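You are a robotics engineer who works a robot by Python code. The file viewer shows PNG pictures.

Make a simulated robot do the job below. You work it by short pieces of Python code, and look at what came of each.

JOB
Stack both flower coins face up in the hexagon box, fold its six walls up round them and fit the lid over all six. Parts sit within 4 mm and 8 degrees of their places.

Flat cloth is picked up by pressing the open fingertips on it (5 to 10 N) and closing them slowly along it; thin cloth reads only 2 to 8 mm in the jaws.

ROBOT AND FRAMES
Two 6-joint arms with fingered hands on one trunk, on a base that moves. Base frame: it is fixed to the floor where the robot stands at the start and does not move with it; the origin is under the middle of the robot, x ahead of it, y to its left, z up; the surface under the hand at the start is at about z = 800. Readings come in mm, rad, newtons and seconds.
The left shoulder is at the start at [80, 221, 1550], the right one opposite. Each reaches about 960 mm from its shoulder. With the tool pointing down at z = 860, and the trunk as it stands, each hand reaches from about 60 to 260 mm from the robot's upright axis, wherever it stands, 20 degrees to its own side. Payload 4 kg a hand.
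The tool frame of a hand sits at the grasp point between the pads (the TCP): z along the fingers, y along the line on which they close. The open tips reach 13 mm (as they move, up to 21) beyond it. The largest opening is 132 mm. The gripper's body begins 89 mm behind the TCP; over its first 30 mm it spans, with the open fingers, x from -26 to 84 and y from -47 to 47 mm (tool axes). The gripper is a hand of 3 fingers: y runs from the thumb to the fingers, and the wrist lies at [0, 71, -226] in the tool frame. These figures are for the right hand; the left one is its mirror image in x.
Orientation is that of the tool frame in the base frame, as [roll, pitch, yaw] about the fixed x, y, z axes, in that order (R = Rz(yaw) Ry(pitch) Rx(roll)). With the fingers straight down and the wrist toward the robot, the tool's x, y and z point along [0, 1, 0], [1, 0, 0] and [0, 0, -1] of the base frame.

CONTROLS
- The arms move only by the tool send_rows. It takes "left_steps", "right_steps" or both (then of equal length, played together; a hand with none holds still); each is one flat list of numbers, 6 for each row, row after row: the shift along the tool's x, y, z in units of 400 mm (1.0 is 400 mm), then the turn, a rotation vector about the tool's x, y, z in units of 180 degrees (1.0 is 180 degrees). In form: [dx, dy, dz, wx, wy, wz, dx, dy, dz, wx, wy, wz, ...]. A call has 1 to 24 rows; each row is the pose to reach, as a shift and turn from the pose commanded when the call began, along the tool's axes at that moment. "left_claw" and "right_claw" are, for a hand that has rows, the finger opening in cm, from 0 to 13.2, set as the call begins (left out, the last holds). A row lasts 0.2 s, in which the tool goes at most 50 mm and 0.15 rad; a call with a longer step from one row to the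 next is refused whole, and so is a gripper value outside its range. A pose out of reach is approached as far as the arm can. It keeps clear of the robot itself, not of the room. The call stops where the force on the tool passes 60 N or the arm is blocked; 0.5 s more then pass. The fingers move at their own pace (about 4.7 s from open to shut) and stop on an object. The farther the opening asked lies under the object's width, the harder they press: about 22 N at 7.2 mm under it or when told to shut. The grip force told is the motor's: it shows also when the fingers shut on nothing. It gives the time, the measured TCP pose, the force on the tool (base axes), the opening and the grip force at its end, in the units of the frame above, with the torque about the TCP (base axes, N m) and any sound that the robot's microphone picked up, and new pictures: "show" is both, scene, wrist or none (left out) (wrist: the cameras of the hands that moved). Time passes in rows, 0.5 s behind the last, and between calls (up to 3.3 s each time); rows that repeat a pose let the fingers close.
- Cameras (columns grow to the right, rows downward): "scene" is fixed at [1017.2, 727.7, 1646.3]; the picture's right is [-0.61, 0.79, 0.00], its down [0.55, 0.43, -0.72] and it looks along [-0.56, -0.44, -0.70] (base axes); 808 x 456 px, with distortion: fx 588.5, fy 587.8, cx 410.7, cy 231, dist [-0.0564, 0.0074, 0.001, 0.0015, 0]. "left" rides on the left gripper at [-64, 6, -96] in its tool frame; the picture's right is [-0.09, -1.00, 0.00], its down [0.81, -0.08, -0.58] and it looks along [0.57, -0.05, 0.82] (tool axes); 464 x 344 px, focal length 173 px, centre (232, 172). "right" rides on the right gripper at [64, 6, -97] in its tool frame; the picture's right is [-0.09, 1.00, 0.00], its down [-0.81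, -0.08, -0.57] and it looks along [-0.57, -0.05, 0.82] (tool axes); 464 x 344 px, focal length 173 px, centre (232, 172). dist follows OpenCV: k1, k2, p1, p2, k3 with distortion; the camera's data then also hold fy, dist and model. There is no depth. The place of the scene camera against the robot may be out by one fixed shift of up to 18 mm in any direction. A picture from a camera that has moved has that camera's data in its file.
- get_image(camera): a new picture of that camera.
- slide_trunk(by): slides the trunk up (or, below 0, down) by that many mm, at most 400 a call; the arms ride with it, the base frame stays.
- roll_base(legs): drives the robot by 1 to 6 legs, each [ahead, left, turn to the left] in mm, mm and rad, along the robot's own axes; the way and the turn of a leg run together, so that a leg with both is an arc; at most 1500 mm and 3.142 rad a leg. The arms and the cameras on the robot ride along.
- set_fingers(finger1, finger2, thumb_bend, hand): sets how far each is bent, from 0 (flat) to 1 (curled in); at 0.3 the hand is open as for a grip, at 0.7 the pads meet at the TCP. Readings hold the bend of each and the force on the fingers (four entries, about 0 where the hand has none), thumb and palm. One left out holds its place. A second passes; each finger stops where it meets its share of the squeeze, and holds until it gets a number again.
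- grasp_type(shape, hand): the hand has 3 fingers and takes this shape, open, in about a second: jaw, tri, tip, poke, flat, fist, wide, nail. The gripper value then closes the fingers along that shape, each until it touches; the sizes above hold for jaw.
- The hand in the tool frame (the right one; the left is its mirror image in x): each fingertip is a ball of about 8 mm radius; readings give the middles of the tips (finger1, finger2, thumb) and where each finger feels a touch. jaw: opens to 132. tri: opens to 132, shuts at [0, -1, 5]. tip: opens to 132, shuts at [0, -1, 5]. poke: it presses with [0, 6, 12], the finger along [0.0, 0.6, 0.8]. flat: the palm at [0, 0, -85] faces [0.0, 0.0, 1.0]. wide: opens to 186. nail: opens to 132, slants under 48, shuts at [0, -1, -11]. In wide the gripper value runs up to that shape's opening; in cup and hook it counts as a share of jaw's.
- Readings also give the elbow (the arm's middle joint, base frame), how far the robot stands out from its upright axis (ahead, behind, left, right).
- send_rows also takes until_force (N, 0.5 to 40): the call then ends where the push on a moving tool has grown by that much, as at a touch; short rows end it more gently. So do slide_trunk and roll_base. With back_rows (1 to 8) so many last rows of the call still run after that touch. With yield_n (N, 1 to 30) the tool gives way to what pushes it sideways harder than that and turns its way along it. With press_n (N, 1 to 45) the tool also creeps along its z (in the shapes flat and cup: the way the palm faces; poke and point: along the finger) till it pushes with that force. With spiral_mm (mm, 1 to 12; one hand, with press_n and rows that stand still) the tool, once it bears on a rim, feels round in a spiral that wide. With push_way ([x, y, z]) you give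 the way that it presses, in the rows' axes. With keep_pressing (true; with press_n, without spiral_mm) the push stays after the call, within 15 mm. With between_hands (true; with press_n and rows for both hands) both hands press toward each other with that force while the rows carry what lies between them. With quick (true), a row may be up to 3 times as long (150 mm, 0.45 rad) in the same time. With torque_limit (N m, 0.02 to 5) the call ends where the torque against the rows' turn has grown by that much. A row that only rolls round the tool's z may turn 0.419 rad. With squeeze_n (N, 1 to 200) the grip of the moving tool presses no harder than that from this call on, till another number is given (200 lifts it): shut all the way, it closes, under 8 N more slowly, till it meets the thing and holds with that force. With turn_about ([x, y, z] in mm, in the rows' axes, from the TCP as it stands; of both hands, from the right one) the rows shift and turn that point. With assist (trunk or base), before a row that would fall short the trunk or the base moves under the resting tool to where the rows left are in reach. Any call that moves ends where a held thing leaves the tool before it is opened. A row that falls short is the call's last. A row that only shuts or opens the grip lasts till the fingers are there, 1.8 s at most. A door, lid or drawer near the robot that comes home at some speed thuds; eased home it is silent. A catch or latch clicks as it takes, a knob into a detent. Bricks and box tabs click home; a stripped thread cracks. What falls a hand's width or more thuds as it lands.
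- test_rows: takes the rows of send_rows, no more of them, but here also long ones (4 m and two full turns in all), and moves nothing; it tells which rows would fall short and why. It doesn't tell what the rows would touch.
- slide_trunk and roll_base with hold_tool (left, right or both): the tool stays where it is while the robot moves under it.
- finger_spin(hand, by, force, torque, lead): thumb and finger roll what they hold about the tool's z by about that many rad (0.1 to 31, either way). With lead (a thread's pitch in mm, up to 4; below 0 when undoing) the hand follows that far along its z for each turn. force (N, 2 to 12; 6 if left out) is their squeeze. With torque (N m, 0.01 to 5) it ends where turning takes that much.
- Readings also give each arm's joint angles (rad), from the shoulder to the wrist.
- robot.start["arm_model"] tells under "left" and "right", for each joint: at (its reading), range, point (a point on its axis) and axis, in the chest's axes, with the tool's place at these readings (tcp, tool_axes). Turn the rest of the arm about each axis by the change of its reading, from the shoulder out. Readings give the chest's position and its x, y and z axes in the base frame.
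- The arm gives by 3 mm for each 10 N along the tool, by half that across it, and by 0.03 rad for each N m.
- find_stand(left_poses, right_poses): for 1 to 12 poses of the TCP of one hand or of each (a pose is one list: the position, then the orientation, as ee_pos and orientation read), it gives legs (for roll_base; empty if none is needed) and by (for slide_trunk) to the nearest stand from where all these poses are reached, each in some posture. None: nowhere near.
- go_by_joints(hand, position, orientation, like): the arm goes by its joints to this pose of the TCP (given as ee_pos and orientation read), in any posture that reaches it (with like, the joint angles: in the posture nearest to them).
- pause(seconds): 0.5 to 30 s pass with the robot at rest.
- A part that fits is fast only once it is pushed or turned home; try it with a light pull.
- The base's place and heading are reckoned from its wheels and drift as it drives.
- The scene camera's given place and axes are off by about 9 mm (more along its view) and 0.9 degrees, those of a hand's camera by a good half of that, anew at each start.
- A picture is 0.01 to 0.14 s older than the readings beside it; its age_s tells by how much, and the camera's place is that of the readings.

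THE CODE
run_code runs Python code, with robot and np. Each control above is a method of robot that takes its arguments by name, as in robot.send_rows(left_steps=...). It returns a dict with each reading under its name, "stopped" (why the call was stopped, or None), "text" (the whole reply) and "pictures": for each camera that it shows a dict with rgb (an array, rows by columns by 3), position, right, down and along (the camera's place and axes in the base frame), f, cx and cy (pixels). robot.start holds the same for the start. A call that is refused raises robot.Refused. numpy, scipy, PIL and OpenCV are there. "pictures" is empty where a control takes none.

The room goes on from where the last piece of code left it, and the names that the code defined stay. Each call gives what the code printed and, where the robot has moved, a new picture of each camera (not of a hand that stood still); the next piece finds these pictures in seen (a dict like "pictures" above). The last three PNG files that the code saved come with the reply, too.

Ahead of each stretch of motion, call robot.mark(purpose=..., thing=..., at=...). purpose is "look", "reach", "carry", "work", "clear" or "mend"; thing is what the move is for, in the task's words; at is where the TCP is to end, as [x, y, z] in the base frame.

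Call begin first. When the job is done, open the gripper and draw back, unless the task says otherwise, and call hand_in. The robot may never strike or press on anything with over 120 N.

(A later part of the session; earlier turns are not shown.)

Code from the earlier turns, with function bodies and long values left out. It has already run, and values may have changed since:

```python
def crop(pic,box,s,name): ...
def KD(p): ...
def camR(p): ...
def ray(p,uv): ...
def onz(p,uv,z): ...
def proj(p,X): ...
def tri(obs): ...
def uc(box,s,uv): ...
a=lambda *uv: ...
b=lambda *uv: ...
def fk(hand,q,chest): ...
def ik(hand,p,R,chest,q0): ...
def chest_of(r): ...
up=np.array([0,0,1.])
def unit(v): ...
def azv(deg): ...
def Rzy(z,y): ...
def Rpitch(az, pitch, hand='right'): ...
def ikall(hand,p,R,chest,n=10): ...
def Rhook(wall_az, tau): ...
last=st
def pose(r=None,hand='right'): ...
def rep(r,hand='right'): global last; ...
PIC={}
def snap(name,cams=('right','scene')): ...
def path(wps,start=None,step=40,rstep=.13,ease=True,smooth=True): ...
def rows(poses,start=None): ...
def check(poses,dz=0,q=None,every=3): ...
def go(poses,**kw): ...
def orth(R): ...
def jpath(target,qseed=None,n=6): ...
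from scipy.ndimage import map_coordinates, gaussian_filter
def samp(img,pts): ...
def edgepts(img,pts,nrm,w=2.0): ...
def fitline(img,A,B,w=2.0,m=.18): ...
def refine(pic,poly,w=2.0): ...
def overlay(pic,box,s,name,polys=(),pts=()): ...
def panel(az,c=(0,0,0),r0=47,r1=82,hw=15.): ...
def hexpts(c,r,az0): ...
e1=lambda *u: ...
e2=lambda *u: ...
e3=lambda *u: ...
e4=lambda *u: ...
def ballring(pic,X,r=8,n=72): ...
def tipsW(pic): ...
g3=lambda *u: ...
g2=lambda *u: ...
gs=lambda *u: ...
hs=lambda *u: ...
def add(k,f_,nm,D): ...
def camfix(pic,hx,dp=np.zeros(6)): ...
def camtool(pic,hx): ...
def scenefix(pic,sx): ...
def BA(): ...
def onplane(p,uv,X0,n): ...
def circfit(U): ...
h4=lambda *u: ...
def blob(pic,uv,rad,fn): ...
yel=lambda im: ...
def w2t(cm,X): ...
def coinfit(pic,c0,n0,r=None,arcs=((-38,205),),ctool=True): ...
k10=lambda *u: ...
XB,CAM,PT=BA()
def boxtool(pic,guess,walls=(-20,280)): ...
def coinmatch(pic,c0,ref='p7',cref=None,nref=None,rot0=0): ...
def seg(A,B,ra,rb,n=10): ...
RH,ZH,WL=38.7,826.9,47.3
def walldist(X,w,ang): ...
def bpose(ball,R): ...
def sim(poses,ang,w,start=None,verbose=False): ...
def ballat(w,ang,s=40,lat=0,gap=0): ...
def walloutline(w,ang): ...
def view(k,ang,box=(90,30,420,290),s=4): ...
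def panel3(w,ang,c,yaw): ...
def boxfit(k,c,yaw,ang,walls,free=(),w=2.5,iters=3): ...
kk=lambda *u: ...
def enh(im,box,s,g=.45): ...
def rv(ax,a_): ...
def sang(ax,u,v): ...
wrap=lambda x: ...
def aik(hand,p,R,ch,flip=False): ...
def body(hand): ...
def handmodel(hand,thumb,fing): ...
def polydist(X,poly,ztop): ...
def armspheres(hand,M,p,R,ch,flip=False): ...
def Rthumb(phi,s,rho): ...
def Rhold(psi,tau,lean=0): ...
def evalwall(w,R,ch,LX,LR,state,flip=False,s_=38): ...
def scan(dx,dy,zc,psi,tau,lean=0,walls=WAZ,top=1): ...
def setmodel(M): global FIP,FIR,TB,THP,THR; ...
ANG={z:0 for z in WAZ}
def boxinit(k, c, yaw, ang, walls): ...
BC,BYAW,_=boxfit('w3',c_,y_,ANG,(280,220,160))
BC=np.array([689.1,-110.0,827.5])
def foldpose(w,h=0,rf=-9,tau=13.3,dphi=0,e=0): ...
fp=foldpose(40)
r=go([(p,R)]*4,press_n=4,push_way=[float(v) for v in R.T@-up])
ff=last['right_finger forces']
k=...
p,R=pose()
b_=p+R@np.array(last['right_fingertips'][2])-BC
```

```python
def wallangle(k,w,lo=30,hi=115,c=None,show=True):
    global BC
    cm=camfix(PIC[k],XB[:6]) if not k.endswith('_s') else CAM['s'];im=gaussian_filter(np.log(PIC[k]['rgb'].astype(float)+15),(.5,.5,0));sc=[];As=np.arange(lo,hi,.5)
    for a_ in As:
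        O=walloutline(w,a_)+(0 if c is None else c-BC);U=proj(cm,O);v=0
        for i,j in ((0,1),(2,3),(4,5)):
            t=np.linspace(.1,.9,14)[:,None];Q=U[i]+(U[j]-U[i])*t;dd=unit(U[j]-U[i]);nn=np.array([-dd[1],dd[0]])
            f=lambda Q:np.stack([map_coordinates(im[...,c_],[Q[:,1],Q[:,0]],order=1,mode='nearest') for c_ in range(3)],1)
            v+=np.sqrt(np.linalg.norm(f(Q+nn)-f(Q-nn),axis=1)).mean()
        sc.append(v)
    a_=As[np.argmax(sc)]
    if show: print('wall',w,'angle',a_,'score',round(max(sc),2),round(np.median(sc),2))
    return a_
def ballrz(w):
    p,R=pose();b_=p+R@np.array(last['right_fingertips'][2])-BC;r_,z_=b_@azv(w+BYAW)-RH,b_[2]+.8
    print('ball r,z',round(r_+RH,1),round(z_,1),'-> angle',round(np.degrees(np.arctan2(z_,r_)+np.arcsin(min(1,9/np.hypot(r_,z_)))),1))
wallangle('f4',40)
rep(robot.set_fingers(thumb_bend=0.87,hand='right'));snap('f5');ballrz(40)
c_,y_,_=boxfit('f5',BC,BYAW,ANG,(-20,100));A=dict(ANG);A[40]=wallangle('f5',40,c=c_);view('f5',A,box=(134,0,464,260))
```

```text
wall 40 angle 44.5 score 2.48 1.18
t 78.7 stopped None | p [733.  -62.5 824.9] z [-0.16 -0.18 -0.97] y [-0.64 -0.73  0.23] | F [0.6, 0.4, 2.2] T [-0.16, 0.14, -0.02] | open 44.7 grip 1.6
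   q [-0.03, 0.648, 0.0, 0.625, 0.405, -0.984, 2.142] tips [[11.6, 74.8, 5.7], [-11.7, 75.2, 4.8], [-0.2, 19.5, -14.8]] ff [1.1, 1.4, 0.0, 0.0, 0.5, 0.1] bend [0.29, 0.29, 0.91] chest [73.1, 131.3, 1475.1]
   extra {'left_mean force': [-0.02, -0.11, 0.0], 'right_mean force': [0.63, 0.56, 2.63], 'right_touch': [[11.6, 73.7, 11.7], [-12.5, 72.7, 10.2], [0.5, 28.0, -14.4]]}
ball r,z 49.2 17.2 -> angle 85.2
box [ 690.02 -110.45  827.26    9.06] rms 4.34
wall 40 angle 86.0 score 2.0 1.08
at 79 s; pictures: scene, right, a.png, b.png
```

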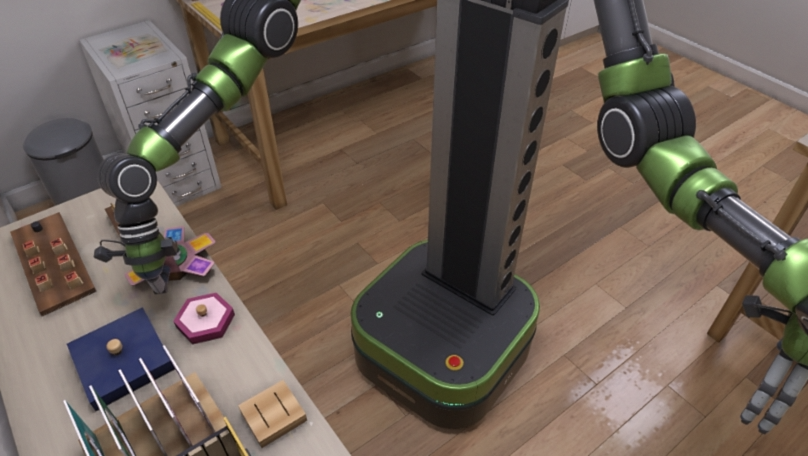

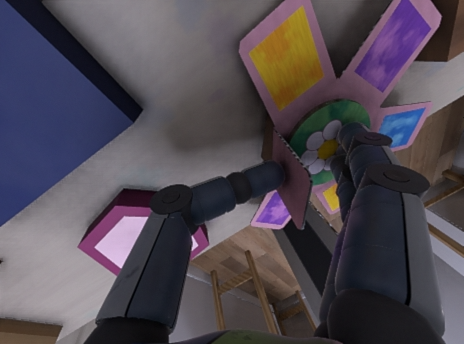

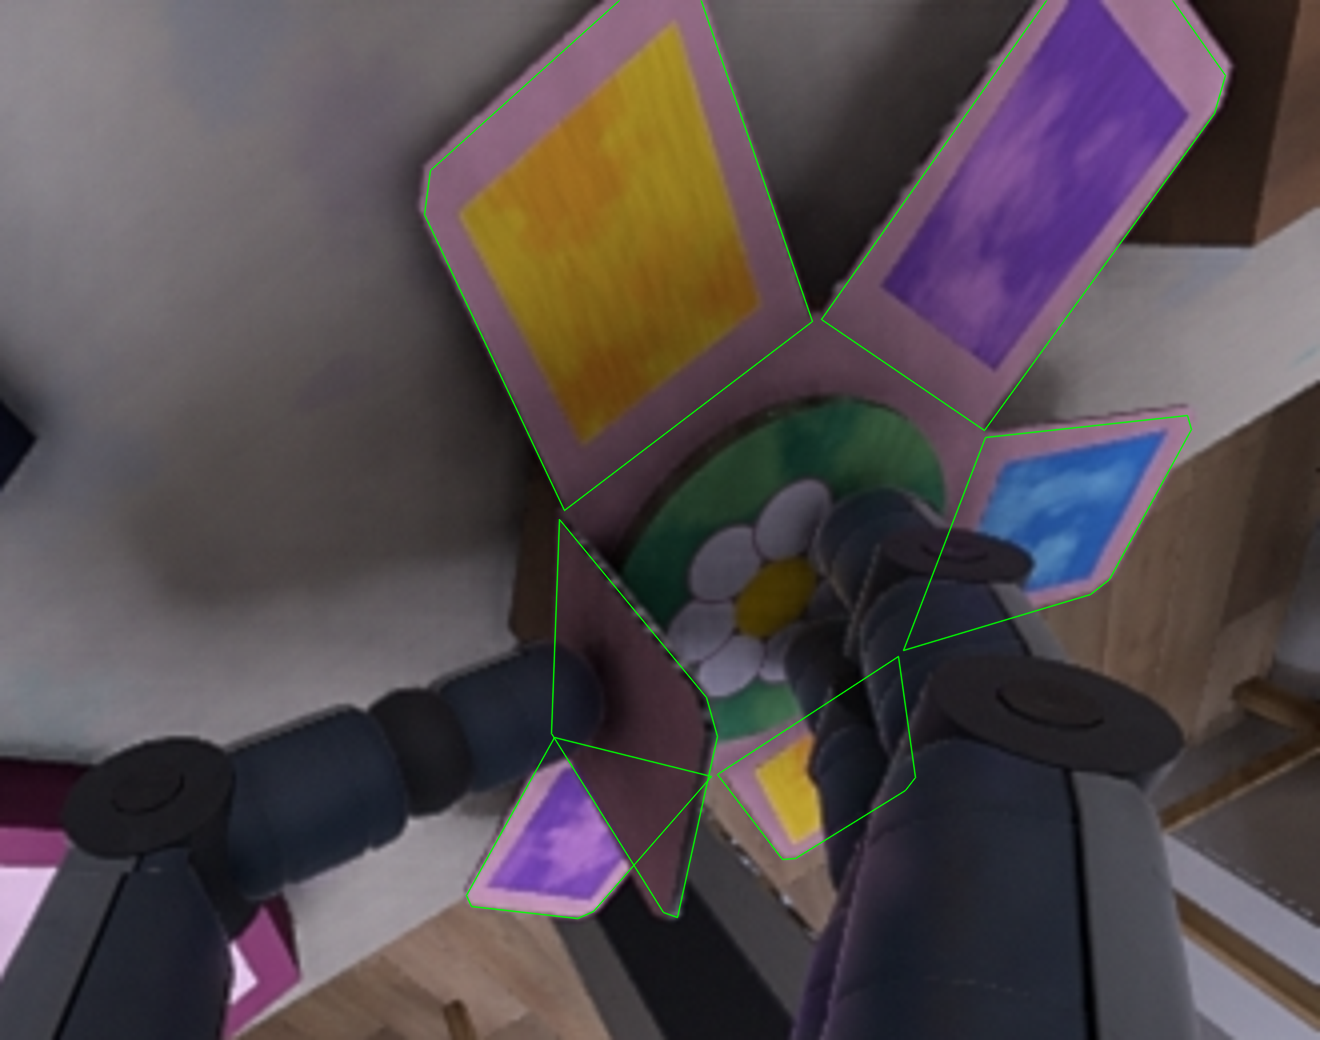

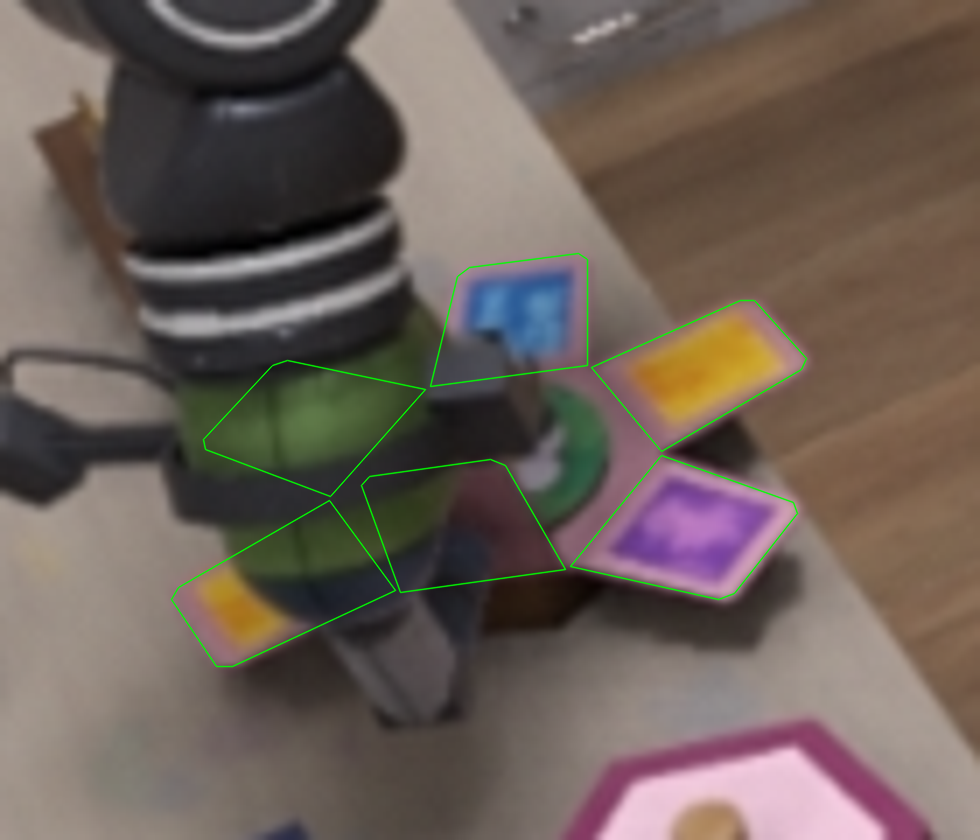

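```python
r=rep(robot.set_fingers(thumb_bend=0.905,hand='right'));snap('f6');ballrz(40);wallangle('f6',40)
r=rep(robot.set_fingers(thumb_bend=0.78,hand='right'));snap('f7');ballrz(40);A[40]=wallangle('f7',40)
view('f6',{40:wallangle('f6',40)},box=(134,0,464,260));import shutil;shutil.copy('a.png','c.png');view('f7',A,box=(134,0,464,260))
```

```text
t 79.7 stopped None | p [732.9 -62.6 824.8] z [-0.16 -0.18 -0.97] y [-0.64 -0.73  0.23] | F [0.7, 0.5, 3.0] T [-0.16, 0.15, 0.03] | open 48.0 grip 1.8
   q [-0.03, 0.648, 0.0, 0.625, 0.405, -0.984, 2.142] tips [[11.6, 74.8, 5.7], [-11.7, 75.2, 4.8], [-0.3, 16.0, -13.3]] ff [1.4, 1.7, 0.0, 0.0, 0.4, 0.1] bend [0.29, 0.29, 0.9] chest [73.1, 131.2, 1475.1]
   extra {'left_mean force': [0.08, -0.17, 0.01], 'right_mean force': [0.32, 0.03, 2.74], 'right_touch': [[12.5, 74.1, 11.1], [-11.9, 73.1, 11.0], [0.3, 23.8, -12.7]]}
ball r,z 52.1 14.8 -> angle 74.7
wall 40 angle 74.0 score 2.52 1.15
t 80.8 stopped None | p [732.9 -61.9 825.3] z [-0.15 -0.17 -0.97] y [-0.64 -0.73  0.23] | F [0.1, -0.5, 2.1] T [-0.15, 0.1, -0.01] | open 61.5 grip 1.6
   q [-0.028, 0.649, 0.0, 0.62, 0.407, -0.981, 2.14] tips [[12.1, 76.6, 3.9], [-12.0, 75.9, 4.4], [-0.3, 1.4, -1.4]] ff [1.0, 1.2, 0.0, 0.0, 0.0, 0.0] bend [0.28, 0.28, 0.78] chest [70.8, 132.7, 1475.1]
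   extra {'left_mean force': [0.15, 0.19, -0.1], 'right_mean force': [0.24, 0.46, 2.63], 'right_touch': [[12.0, 73.6, 11.0], [-12.4, 74.0, 11.0], None]}
ball r,z 64.0 0.3 -> angle 21.5
wall 40 angle 38.5 score 2.43 1.17
wall 40 angle 74.0 score 2.52 1.15
at 81 s; pictures: scene, right, c.png, a.png, b.png
```

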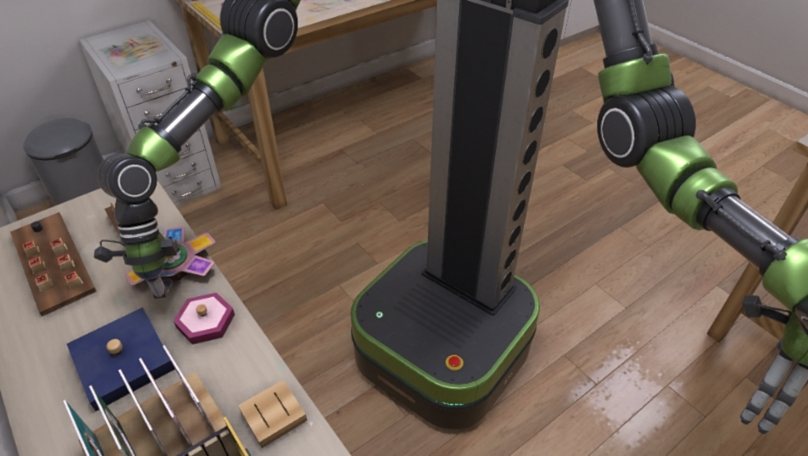

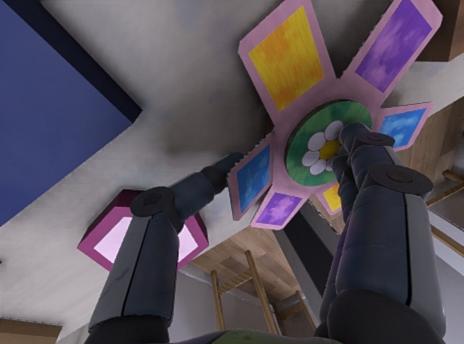

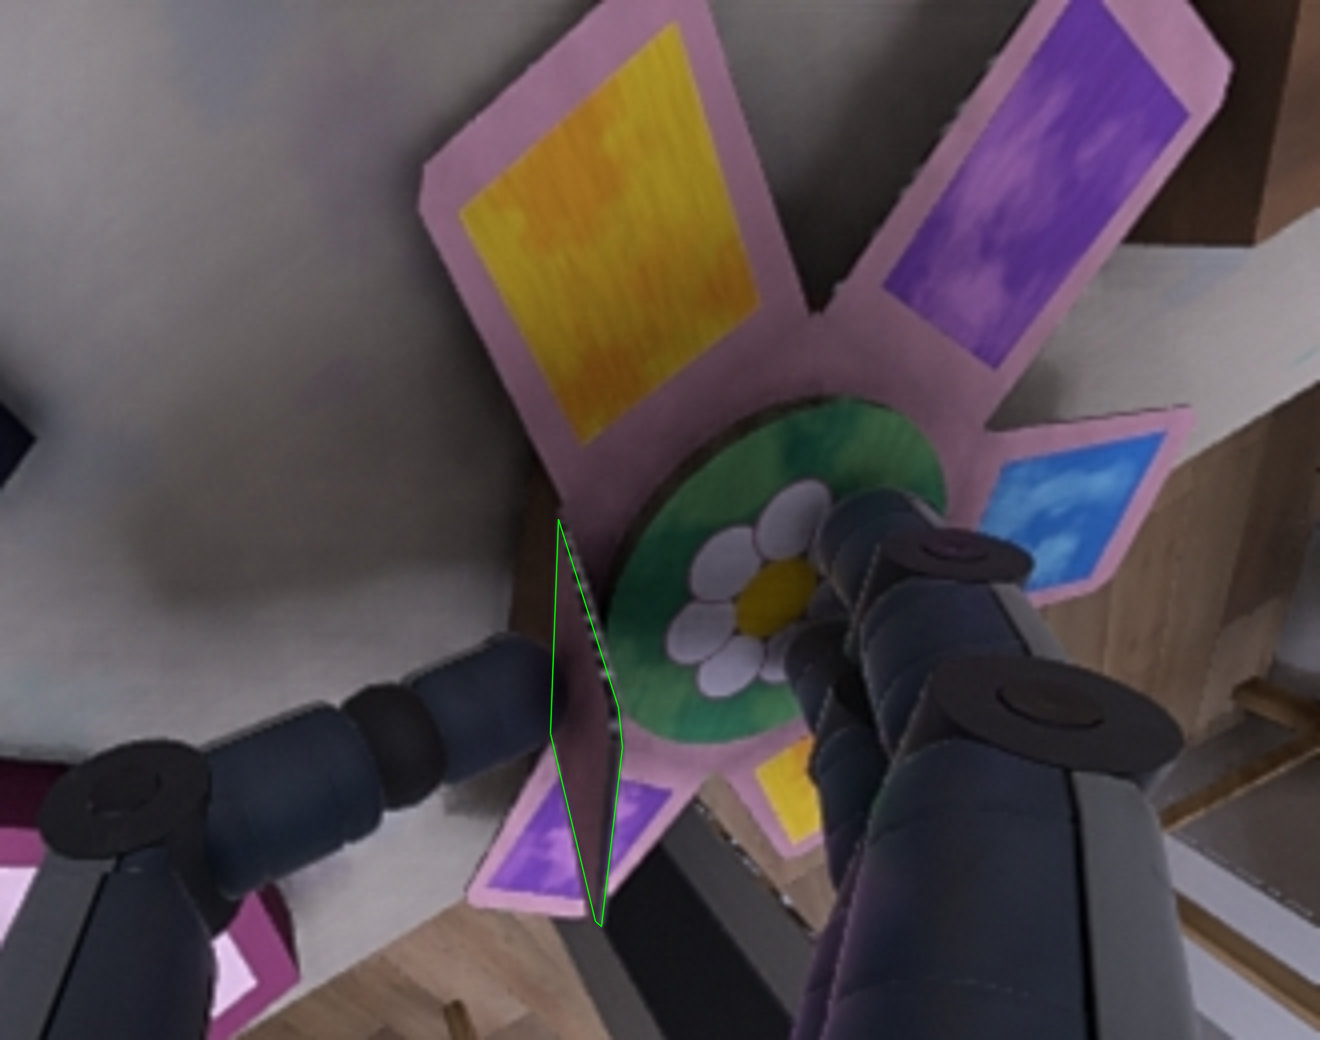

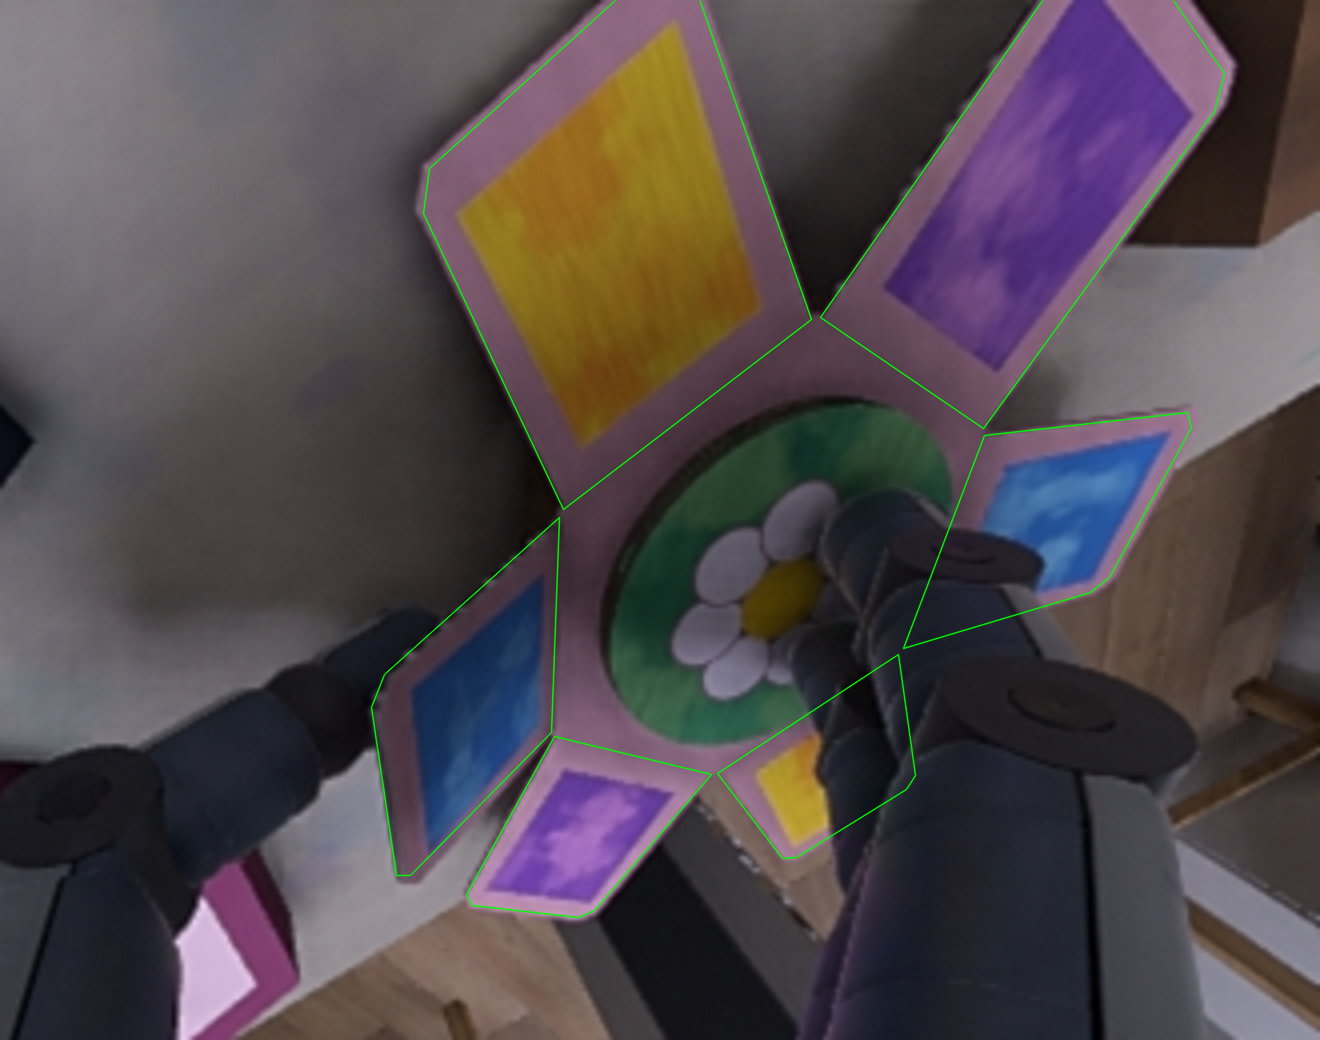

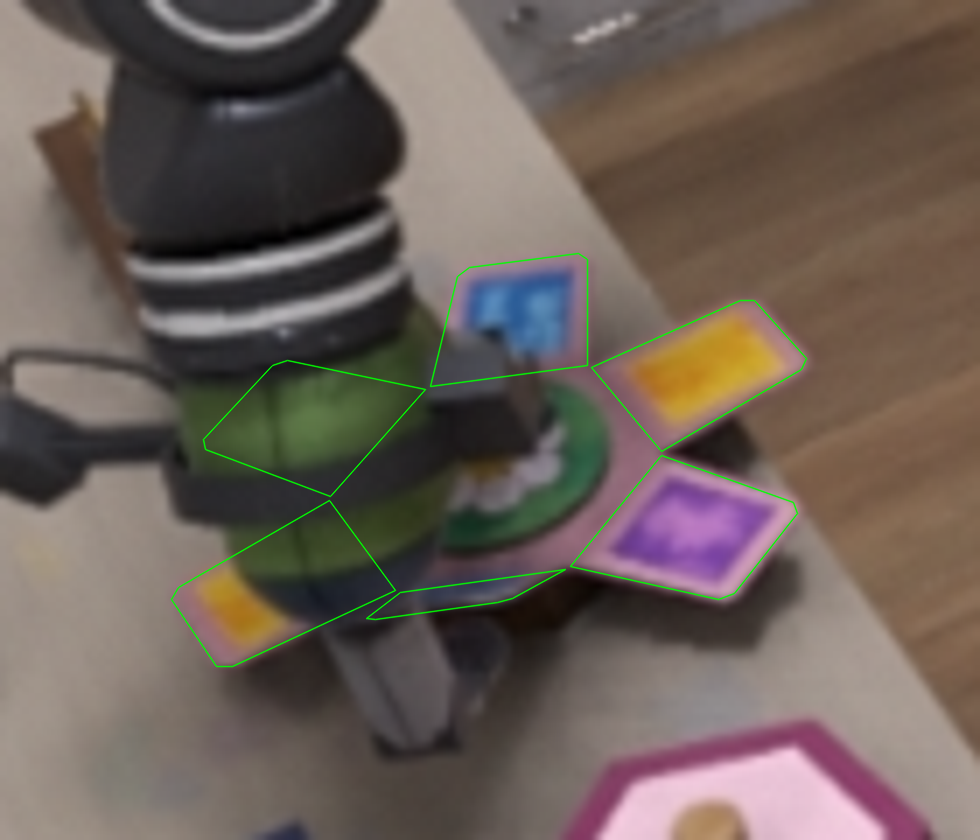

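```python
r=rep(robot.set_fingers(thumb_bend=1.0,hand='right'));snap('f8');ballrz(40);A[40]=wallangle('f8',40,hi=130)
print([l for l in r['text'].split('\n') if not l.startswith(('left_','right_'))])
view('f8',{40:A[40]},box=(134,0,464,260))
```

```text
t 81.7 stopped None | p [733.1 -61.6 825.3] z [-0.15 -0.17 -0.97] y [-0.64 -0.73  0.23] | F [-0.1, 0.0, 1.6] T [-0.11, 0.09, -0.02] | open 43.9 grip 1.2
   q [-0.03, 0.649, 0.0, 0.62, 0.407, -0.981, 2.138] tips [[12.1, 76.6, 3.9], [-12.0, 75.9, 4.4], [0.8, 32.7, -35.1]] ff [0.9, 1.1, 0.0, 0.0, 0.3, 0.1] bend [0.28, 0.28, 1.0] chest [70.9, 132.7, 1475.1]
   extra {'left_mean force': [-0.11, 0.37, 0.15], 'right_mean force': [-0.42, 0.01, 2.33], 'right_touch': [[12.3, 75.0, 10.9], [-12.1, 73.8, 11.3], None]}
ball r,z 41.8 40.4 -> angle 98.5
wall 40 angle 103.5 score 2.21 0.92
['time: 81.7', 'trunk travel left (down, up): [-728.0, 112.0]', 'robot x, y, heading: [68.5, 131.5, -0.002]', 'stands out: [753.0, 290.0, 773.0, 292.0]', 'chest position: [70.9, 132.7, 1475.1]', 'chest axes: [[1.0, -0.0028, -0.0025], [0.0028, 1.0, -0.0015], [0.0025, 0.0015, 1.0]]']
at 82 s; pictures: scene, right, a.png, b.png
```

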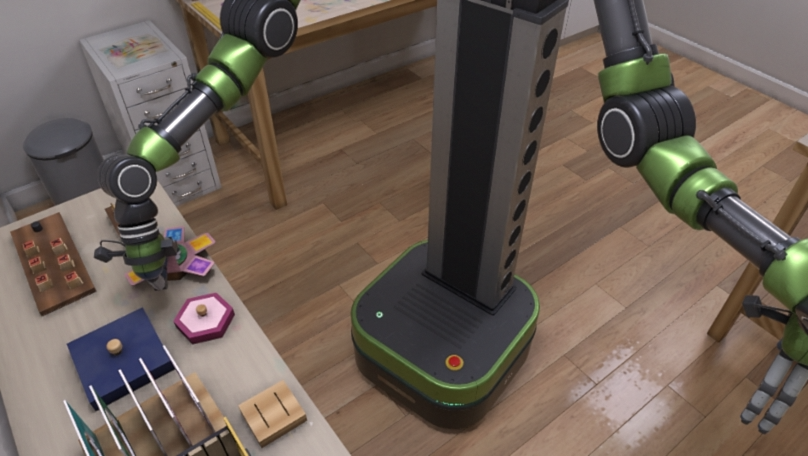

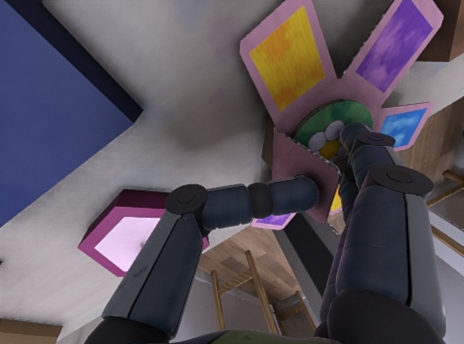

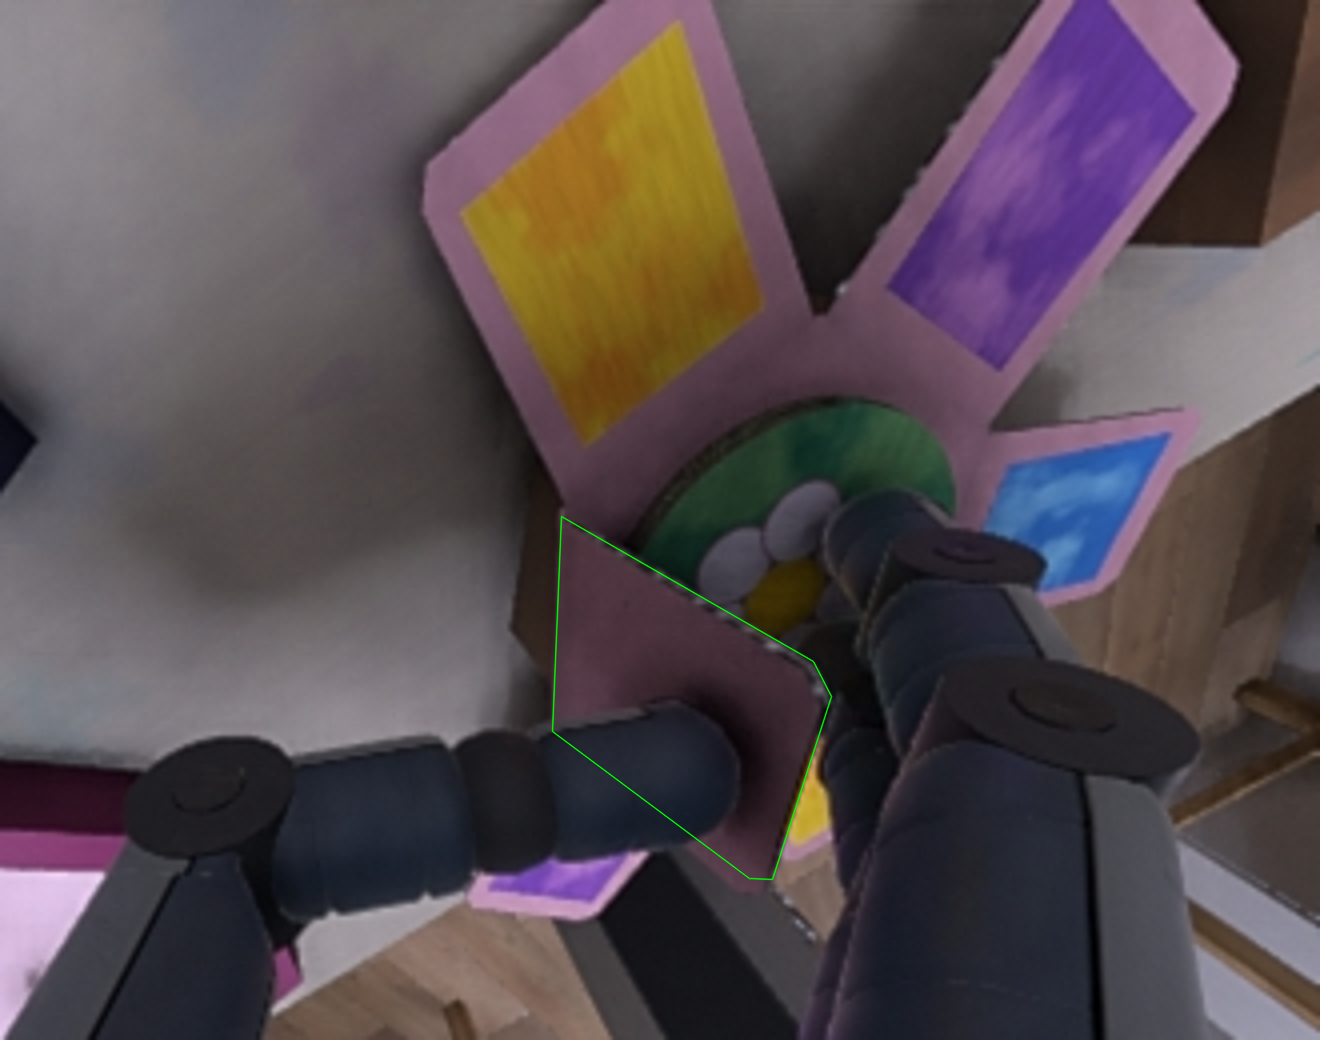

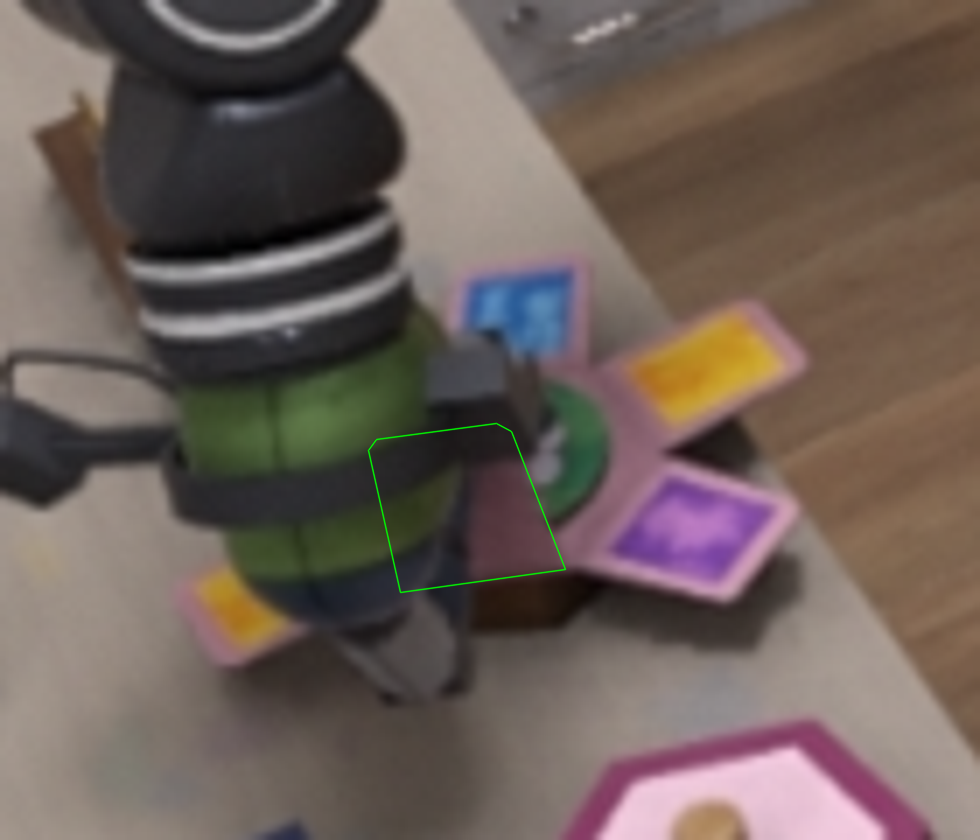

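```python
r=rep(robot.set_fingers(finger1=0.3,finger2=0.3,thumb_bend=0.78,hand='right'));snap('f9');ballrz(40);A[40]=wallangle('f9',40,lo=15,hi=130)
def coinoff(k,walls):
    c_,y_,_=boxfit(k,BC,BYAW,ANG,walls);cm=camfix(PIC[k],XB[:6]);u=proj(cm,c_+up*4.4)[0]
    for i in range(3): u=blob(PIC[k],u,13,yel)
    print('coin offset',onz(cm,u,c_[2]+4.4)-c_)
for k in ('f1','f3','f9'): coinoff(k,(-20,100))
view('f9',{40:A[40]},box=(134,0,464,260))
```

```text
t 82.6 stopped None | p [732.9 -61.5 825.3] z [-0.16 -0.18 -0.97] y [-0.64 -0.73  0.24] | F [-1.0, -1.7, 7.1] T [-0.3, 0.28, -0.01] | open 51.8 grip 3.1
   q [-0.03, 0.654, 0.0, 0.616, 0.4, -0.983, 2.145] tips [[11.9, 70.9, 5.9], [-11.6, 71.8, 6.2], [-0.6, 7.4, -4.8]] ff [3.2, 3.1, 0.0, 0.0, 0.2, 0.0] bend [0.32, 0.31, 0.81] chest [70.7, 132.3, 1474.9]
   extra {'left_mean force': [-0.1, 0.12, 0.06], 'right_mean force': [-0.65, -0.57, 4.02], 'right_touch': [[11.2, 70.5, 12.6], [-12.2, 70.1, 12.5], None]}
ball r,z 59.3 5.0 -> angle 38.8
wall 40 angle 48.0 score 2.48 1.11
box [ 689.67 -109.54  825.82    8.88] rms 0.91
coin offset [ 0.56 -0.59  4.4 ]
box [ 690.15 -110.36  827.07    8.96] rms 0.79
coin offset [ 0.38 -0.66  4.4 ]
box [ 690.15 -109.1   826.17    8.77] rms 0.86
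coin offset [1.77 0.88 4.4 ]
at 83 s; pictures: scene, right, a.png, b.png
```

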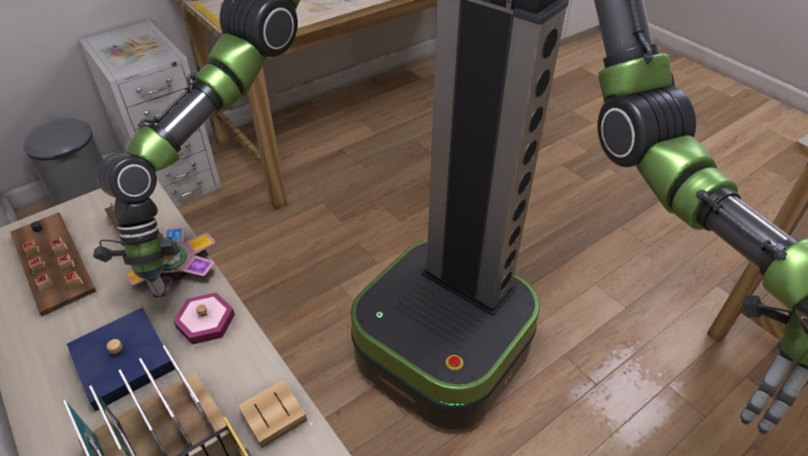

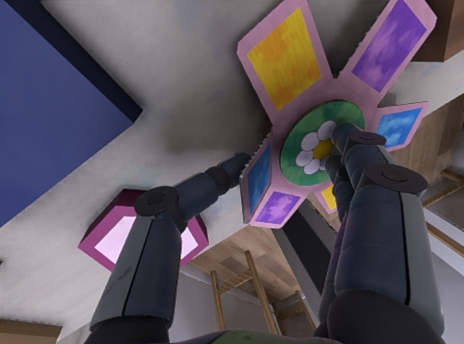

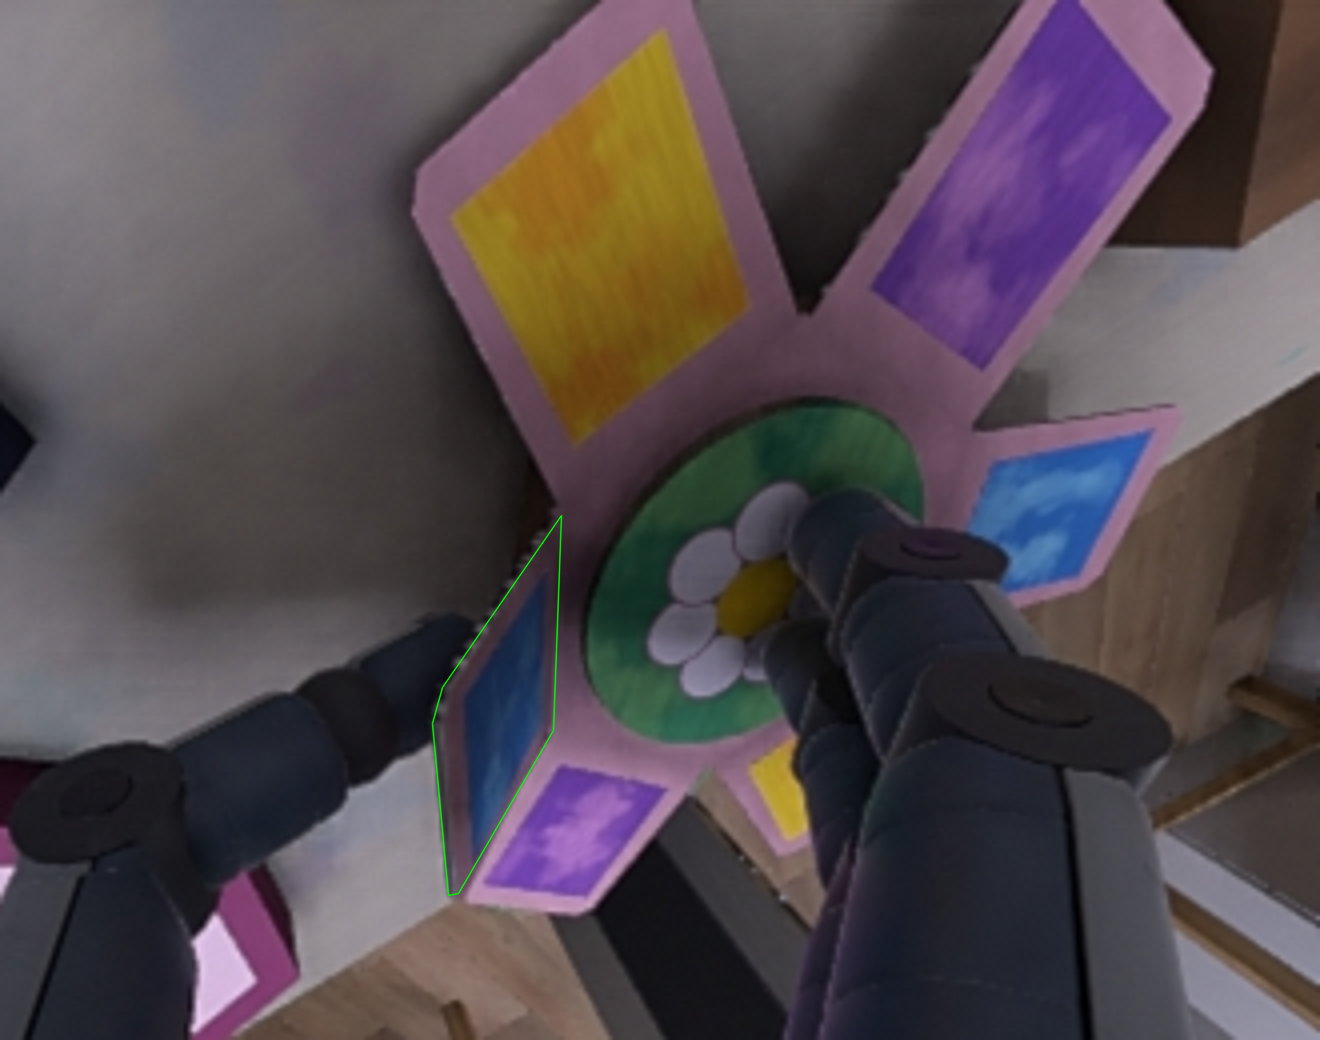

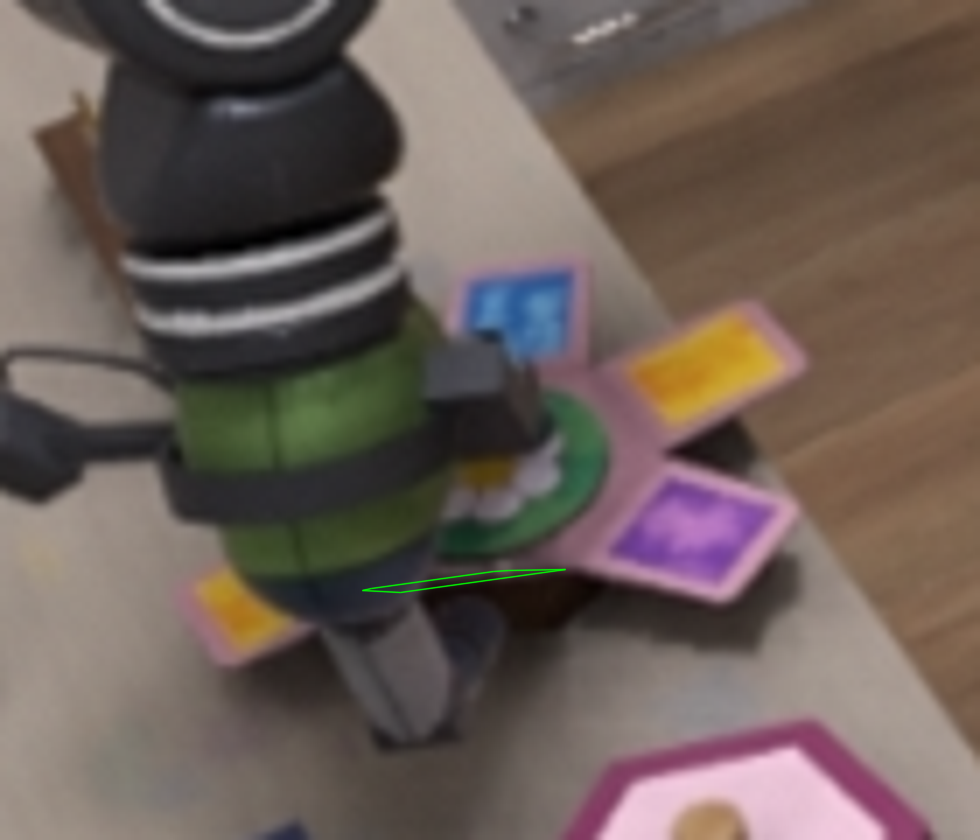

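```python
r=rep(robot.set_fingers(thumb_bend=0.5,hand='right'));snap('f10');ballrz(40);A[40]=wallangle('f10',40,lo=-5,hi=130)
coinoff('f10',(-20,100));print(PIC['f10']['age_s'])
view('f10',A,box=(134,0,464,260))
```

```text
t 84.1 stopped None | p [732.8 -61.8 825.6] z [-0.16 -0.18 -0.97] y [-0.64 -0.73  0.24] | F [-2.2, -2.4, 6.8] T [-0.37, 0.31, -0.02] | open 98.3 grip 3.2
   q [-0.03, 0.653, 0.0, 0.618, 0.401, -0.984, 2.143] tips [[11.9, 70.9, 5.9], [-11.8, 71.0, 6.4], [1.1, -42.2, 3.7]] ff [3.6, 2.9, 0.0, 0.1, 0.0, 0.0] bend [0.32, 0.31, 0.5] chest [70.6, 132.3, 1474.9]
   extra {'left_mean force': [-0.24, -0.01, 0.13], 'right_mean force': [-0.89, -0.49, 3.14], 'right_touch': [[12.5, 69.8, 12.4], [-12.2, 70.0, 11.5], None]}
ball r,z 105.2 -14.7 -> angle -4.9
wall 40 angle 45.5 score 2.15 1.05
box [ 690.18 -109.    826.33    8.7 ] rms 0.78
coin offset [1.84 0.79 4.4 ]
0.041
at 84 s; pictures: scene, right, a.png, b.png
```

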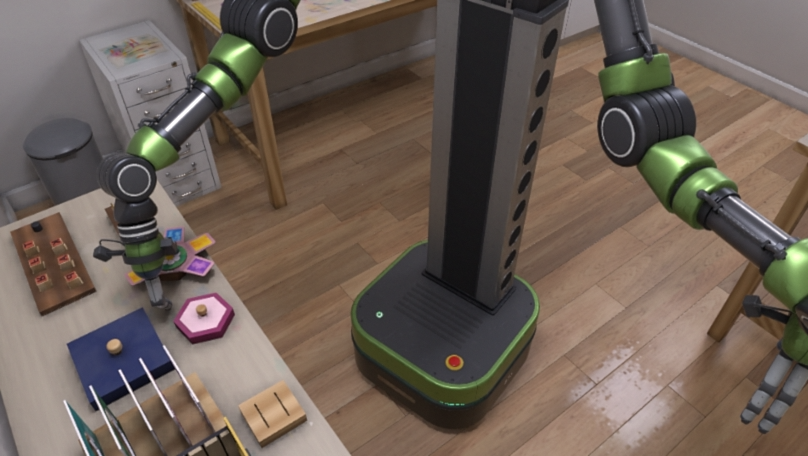

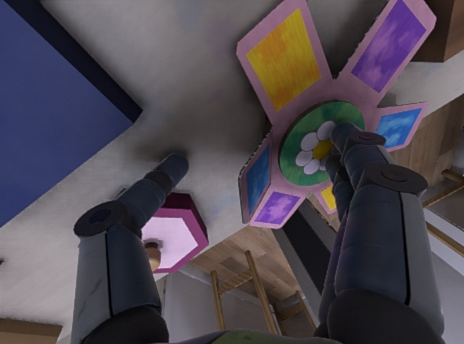

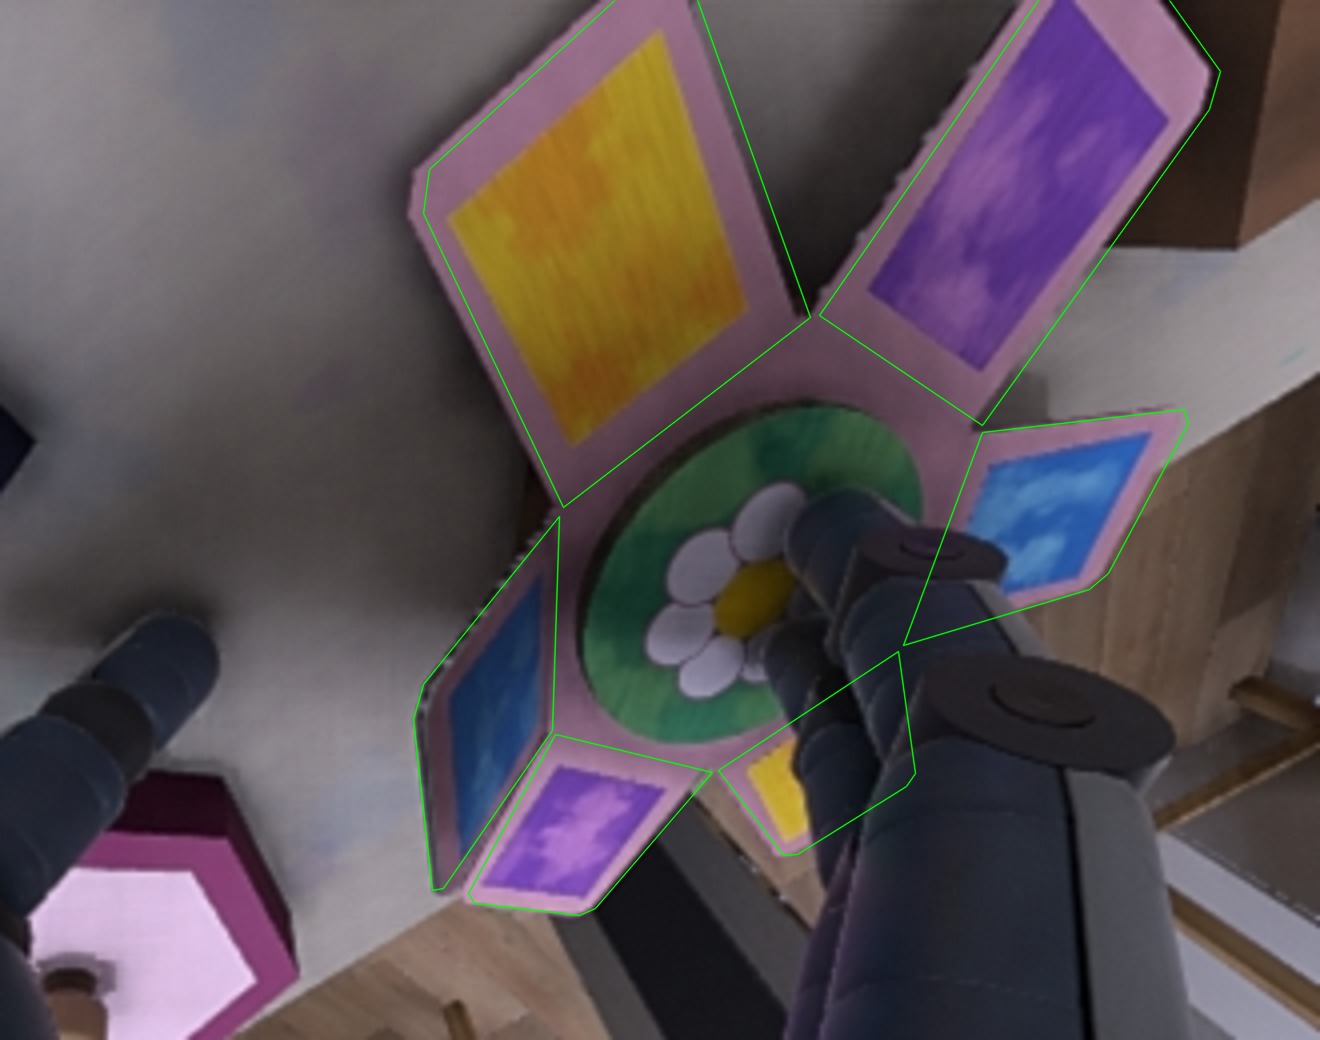

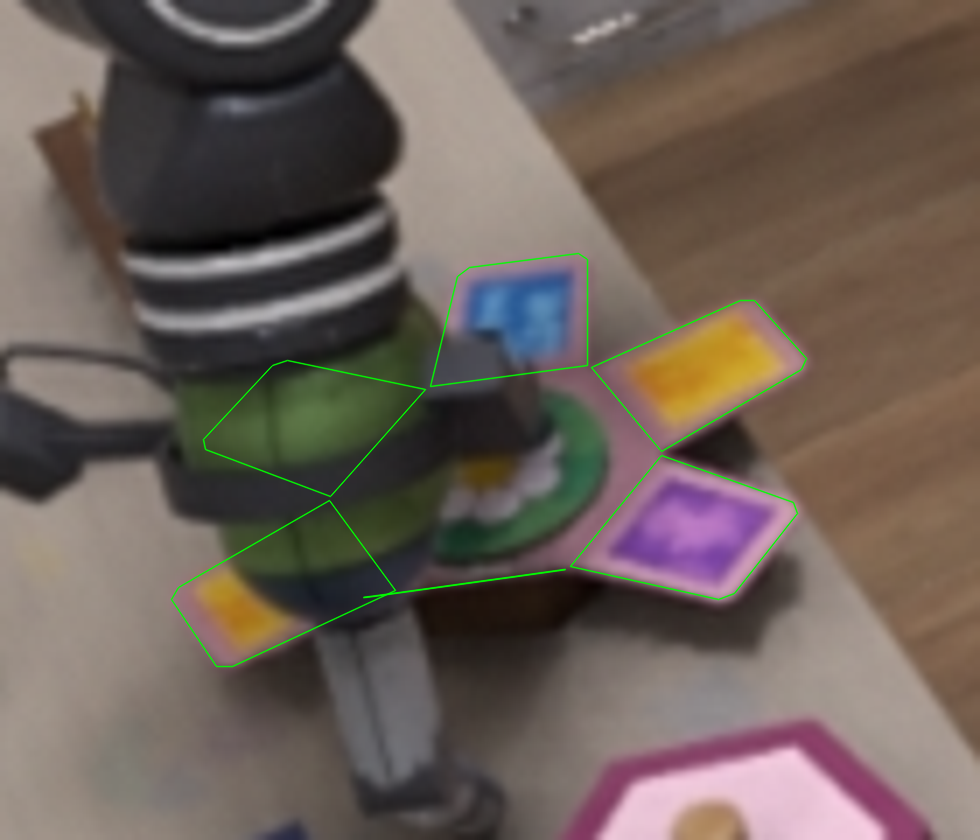

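```python
ANG[40]=46.5
p,R=pose();robot.mark(purpose='mend',thing='flower coin',at=list(p-azv(35)*3))
go([(p-azv(35)*1.5+up*.3,R),(p-azv(35)*3+up*.6,R)]);snap('f11');coinoff('f11',(-20,100))
view('f11',ANG,box=(134,0,464,260))
```

```text
t 85.2 stopped None | p [731.3 -62.8 825.5] z [-0.16 -0.18 -0.97] y [-0.64 -0.73  0.24] | F [-0.2, 0.5, 2.1] T [-0.07, 0.09, -0.02] | open 102.6 grip 1.0
   q [-0.028, 0.634, 0.0, 0.649, 0.401, -0.997, 2.145] tips [[12.5, 74.4, 4.9], [-11.5, 75.0, 4.7], [1.1, -42.2, 3.7]] ff [0.3, 1.3, 0.0, 0.0, 0.0, 0.0] bend [0.29, 0.29, 0.5] chest [72.1, 131.9, 1474.9]
   extra {'right_touch': [[12.6, 73.9, 11.7], [-12.1, 73.0, 11.7], None], "right joints allow a turn about the tool's z of": [0.524, -0.349]}
box [ 690.27 -110.06  827.38    8.74] rms 0.67
coin offset [-3.01 -2.68  4.4 ]
at 85 s; pictures: scene, right, a.png, b.png
```

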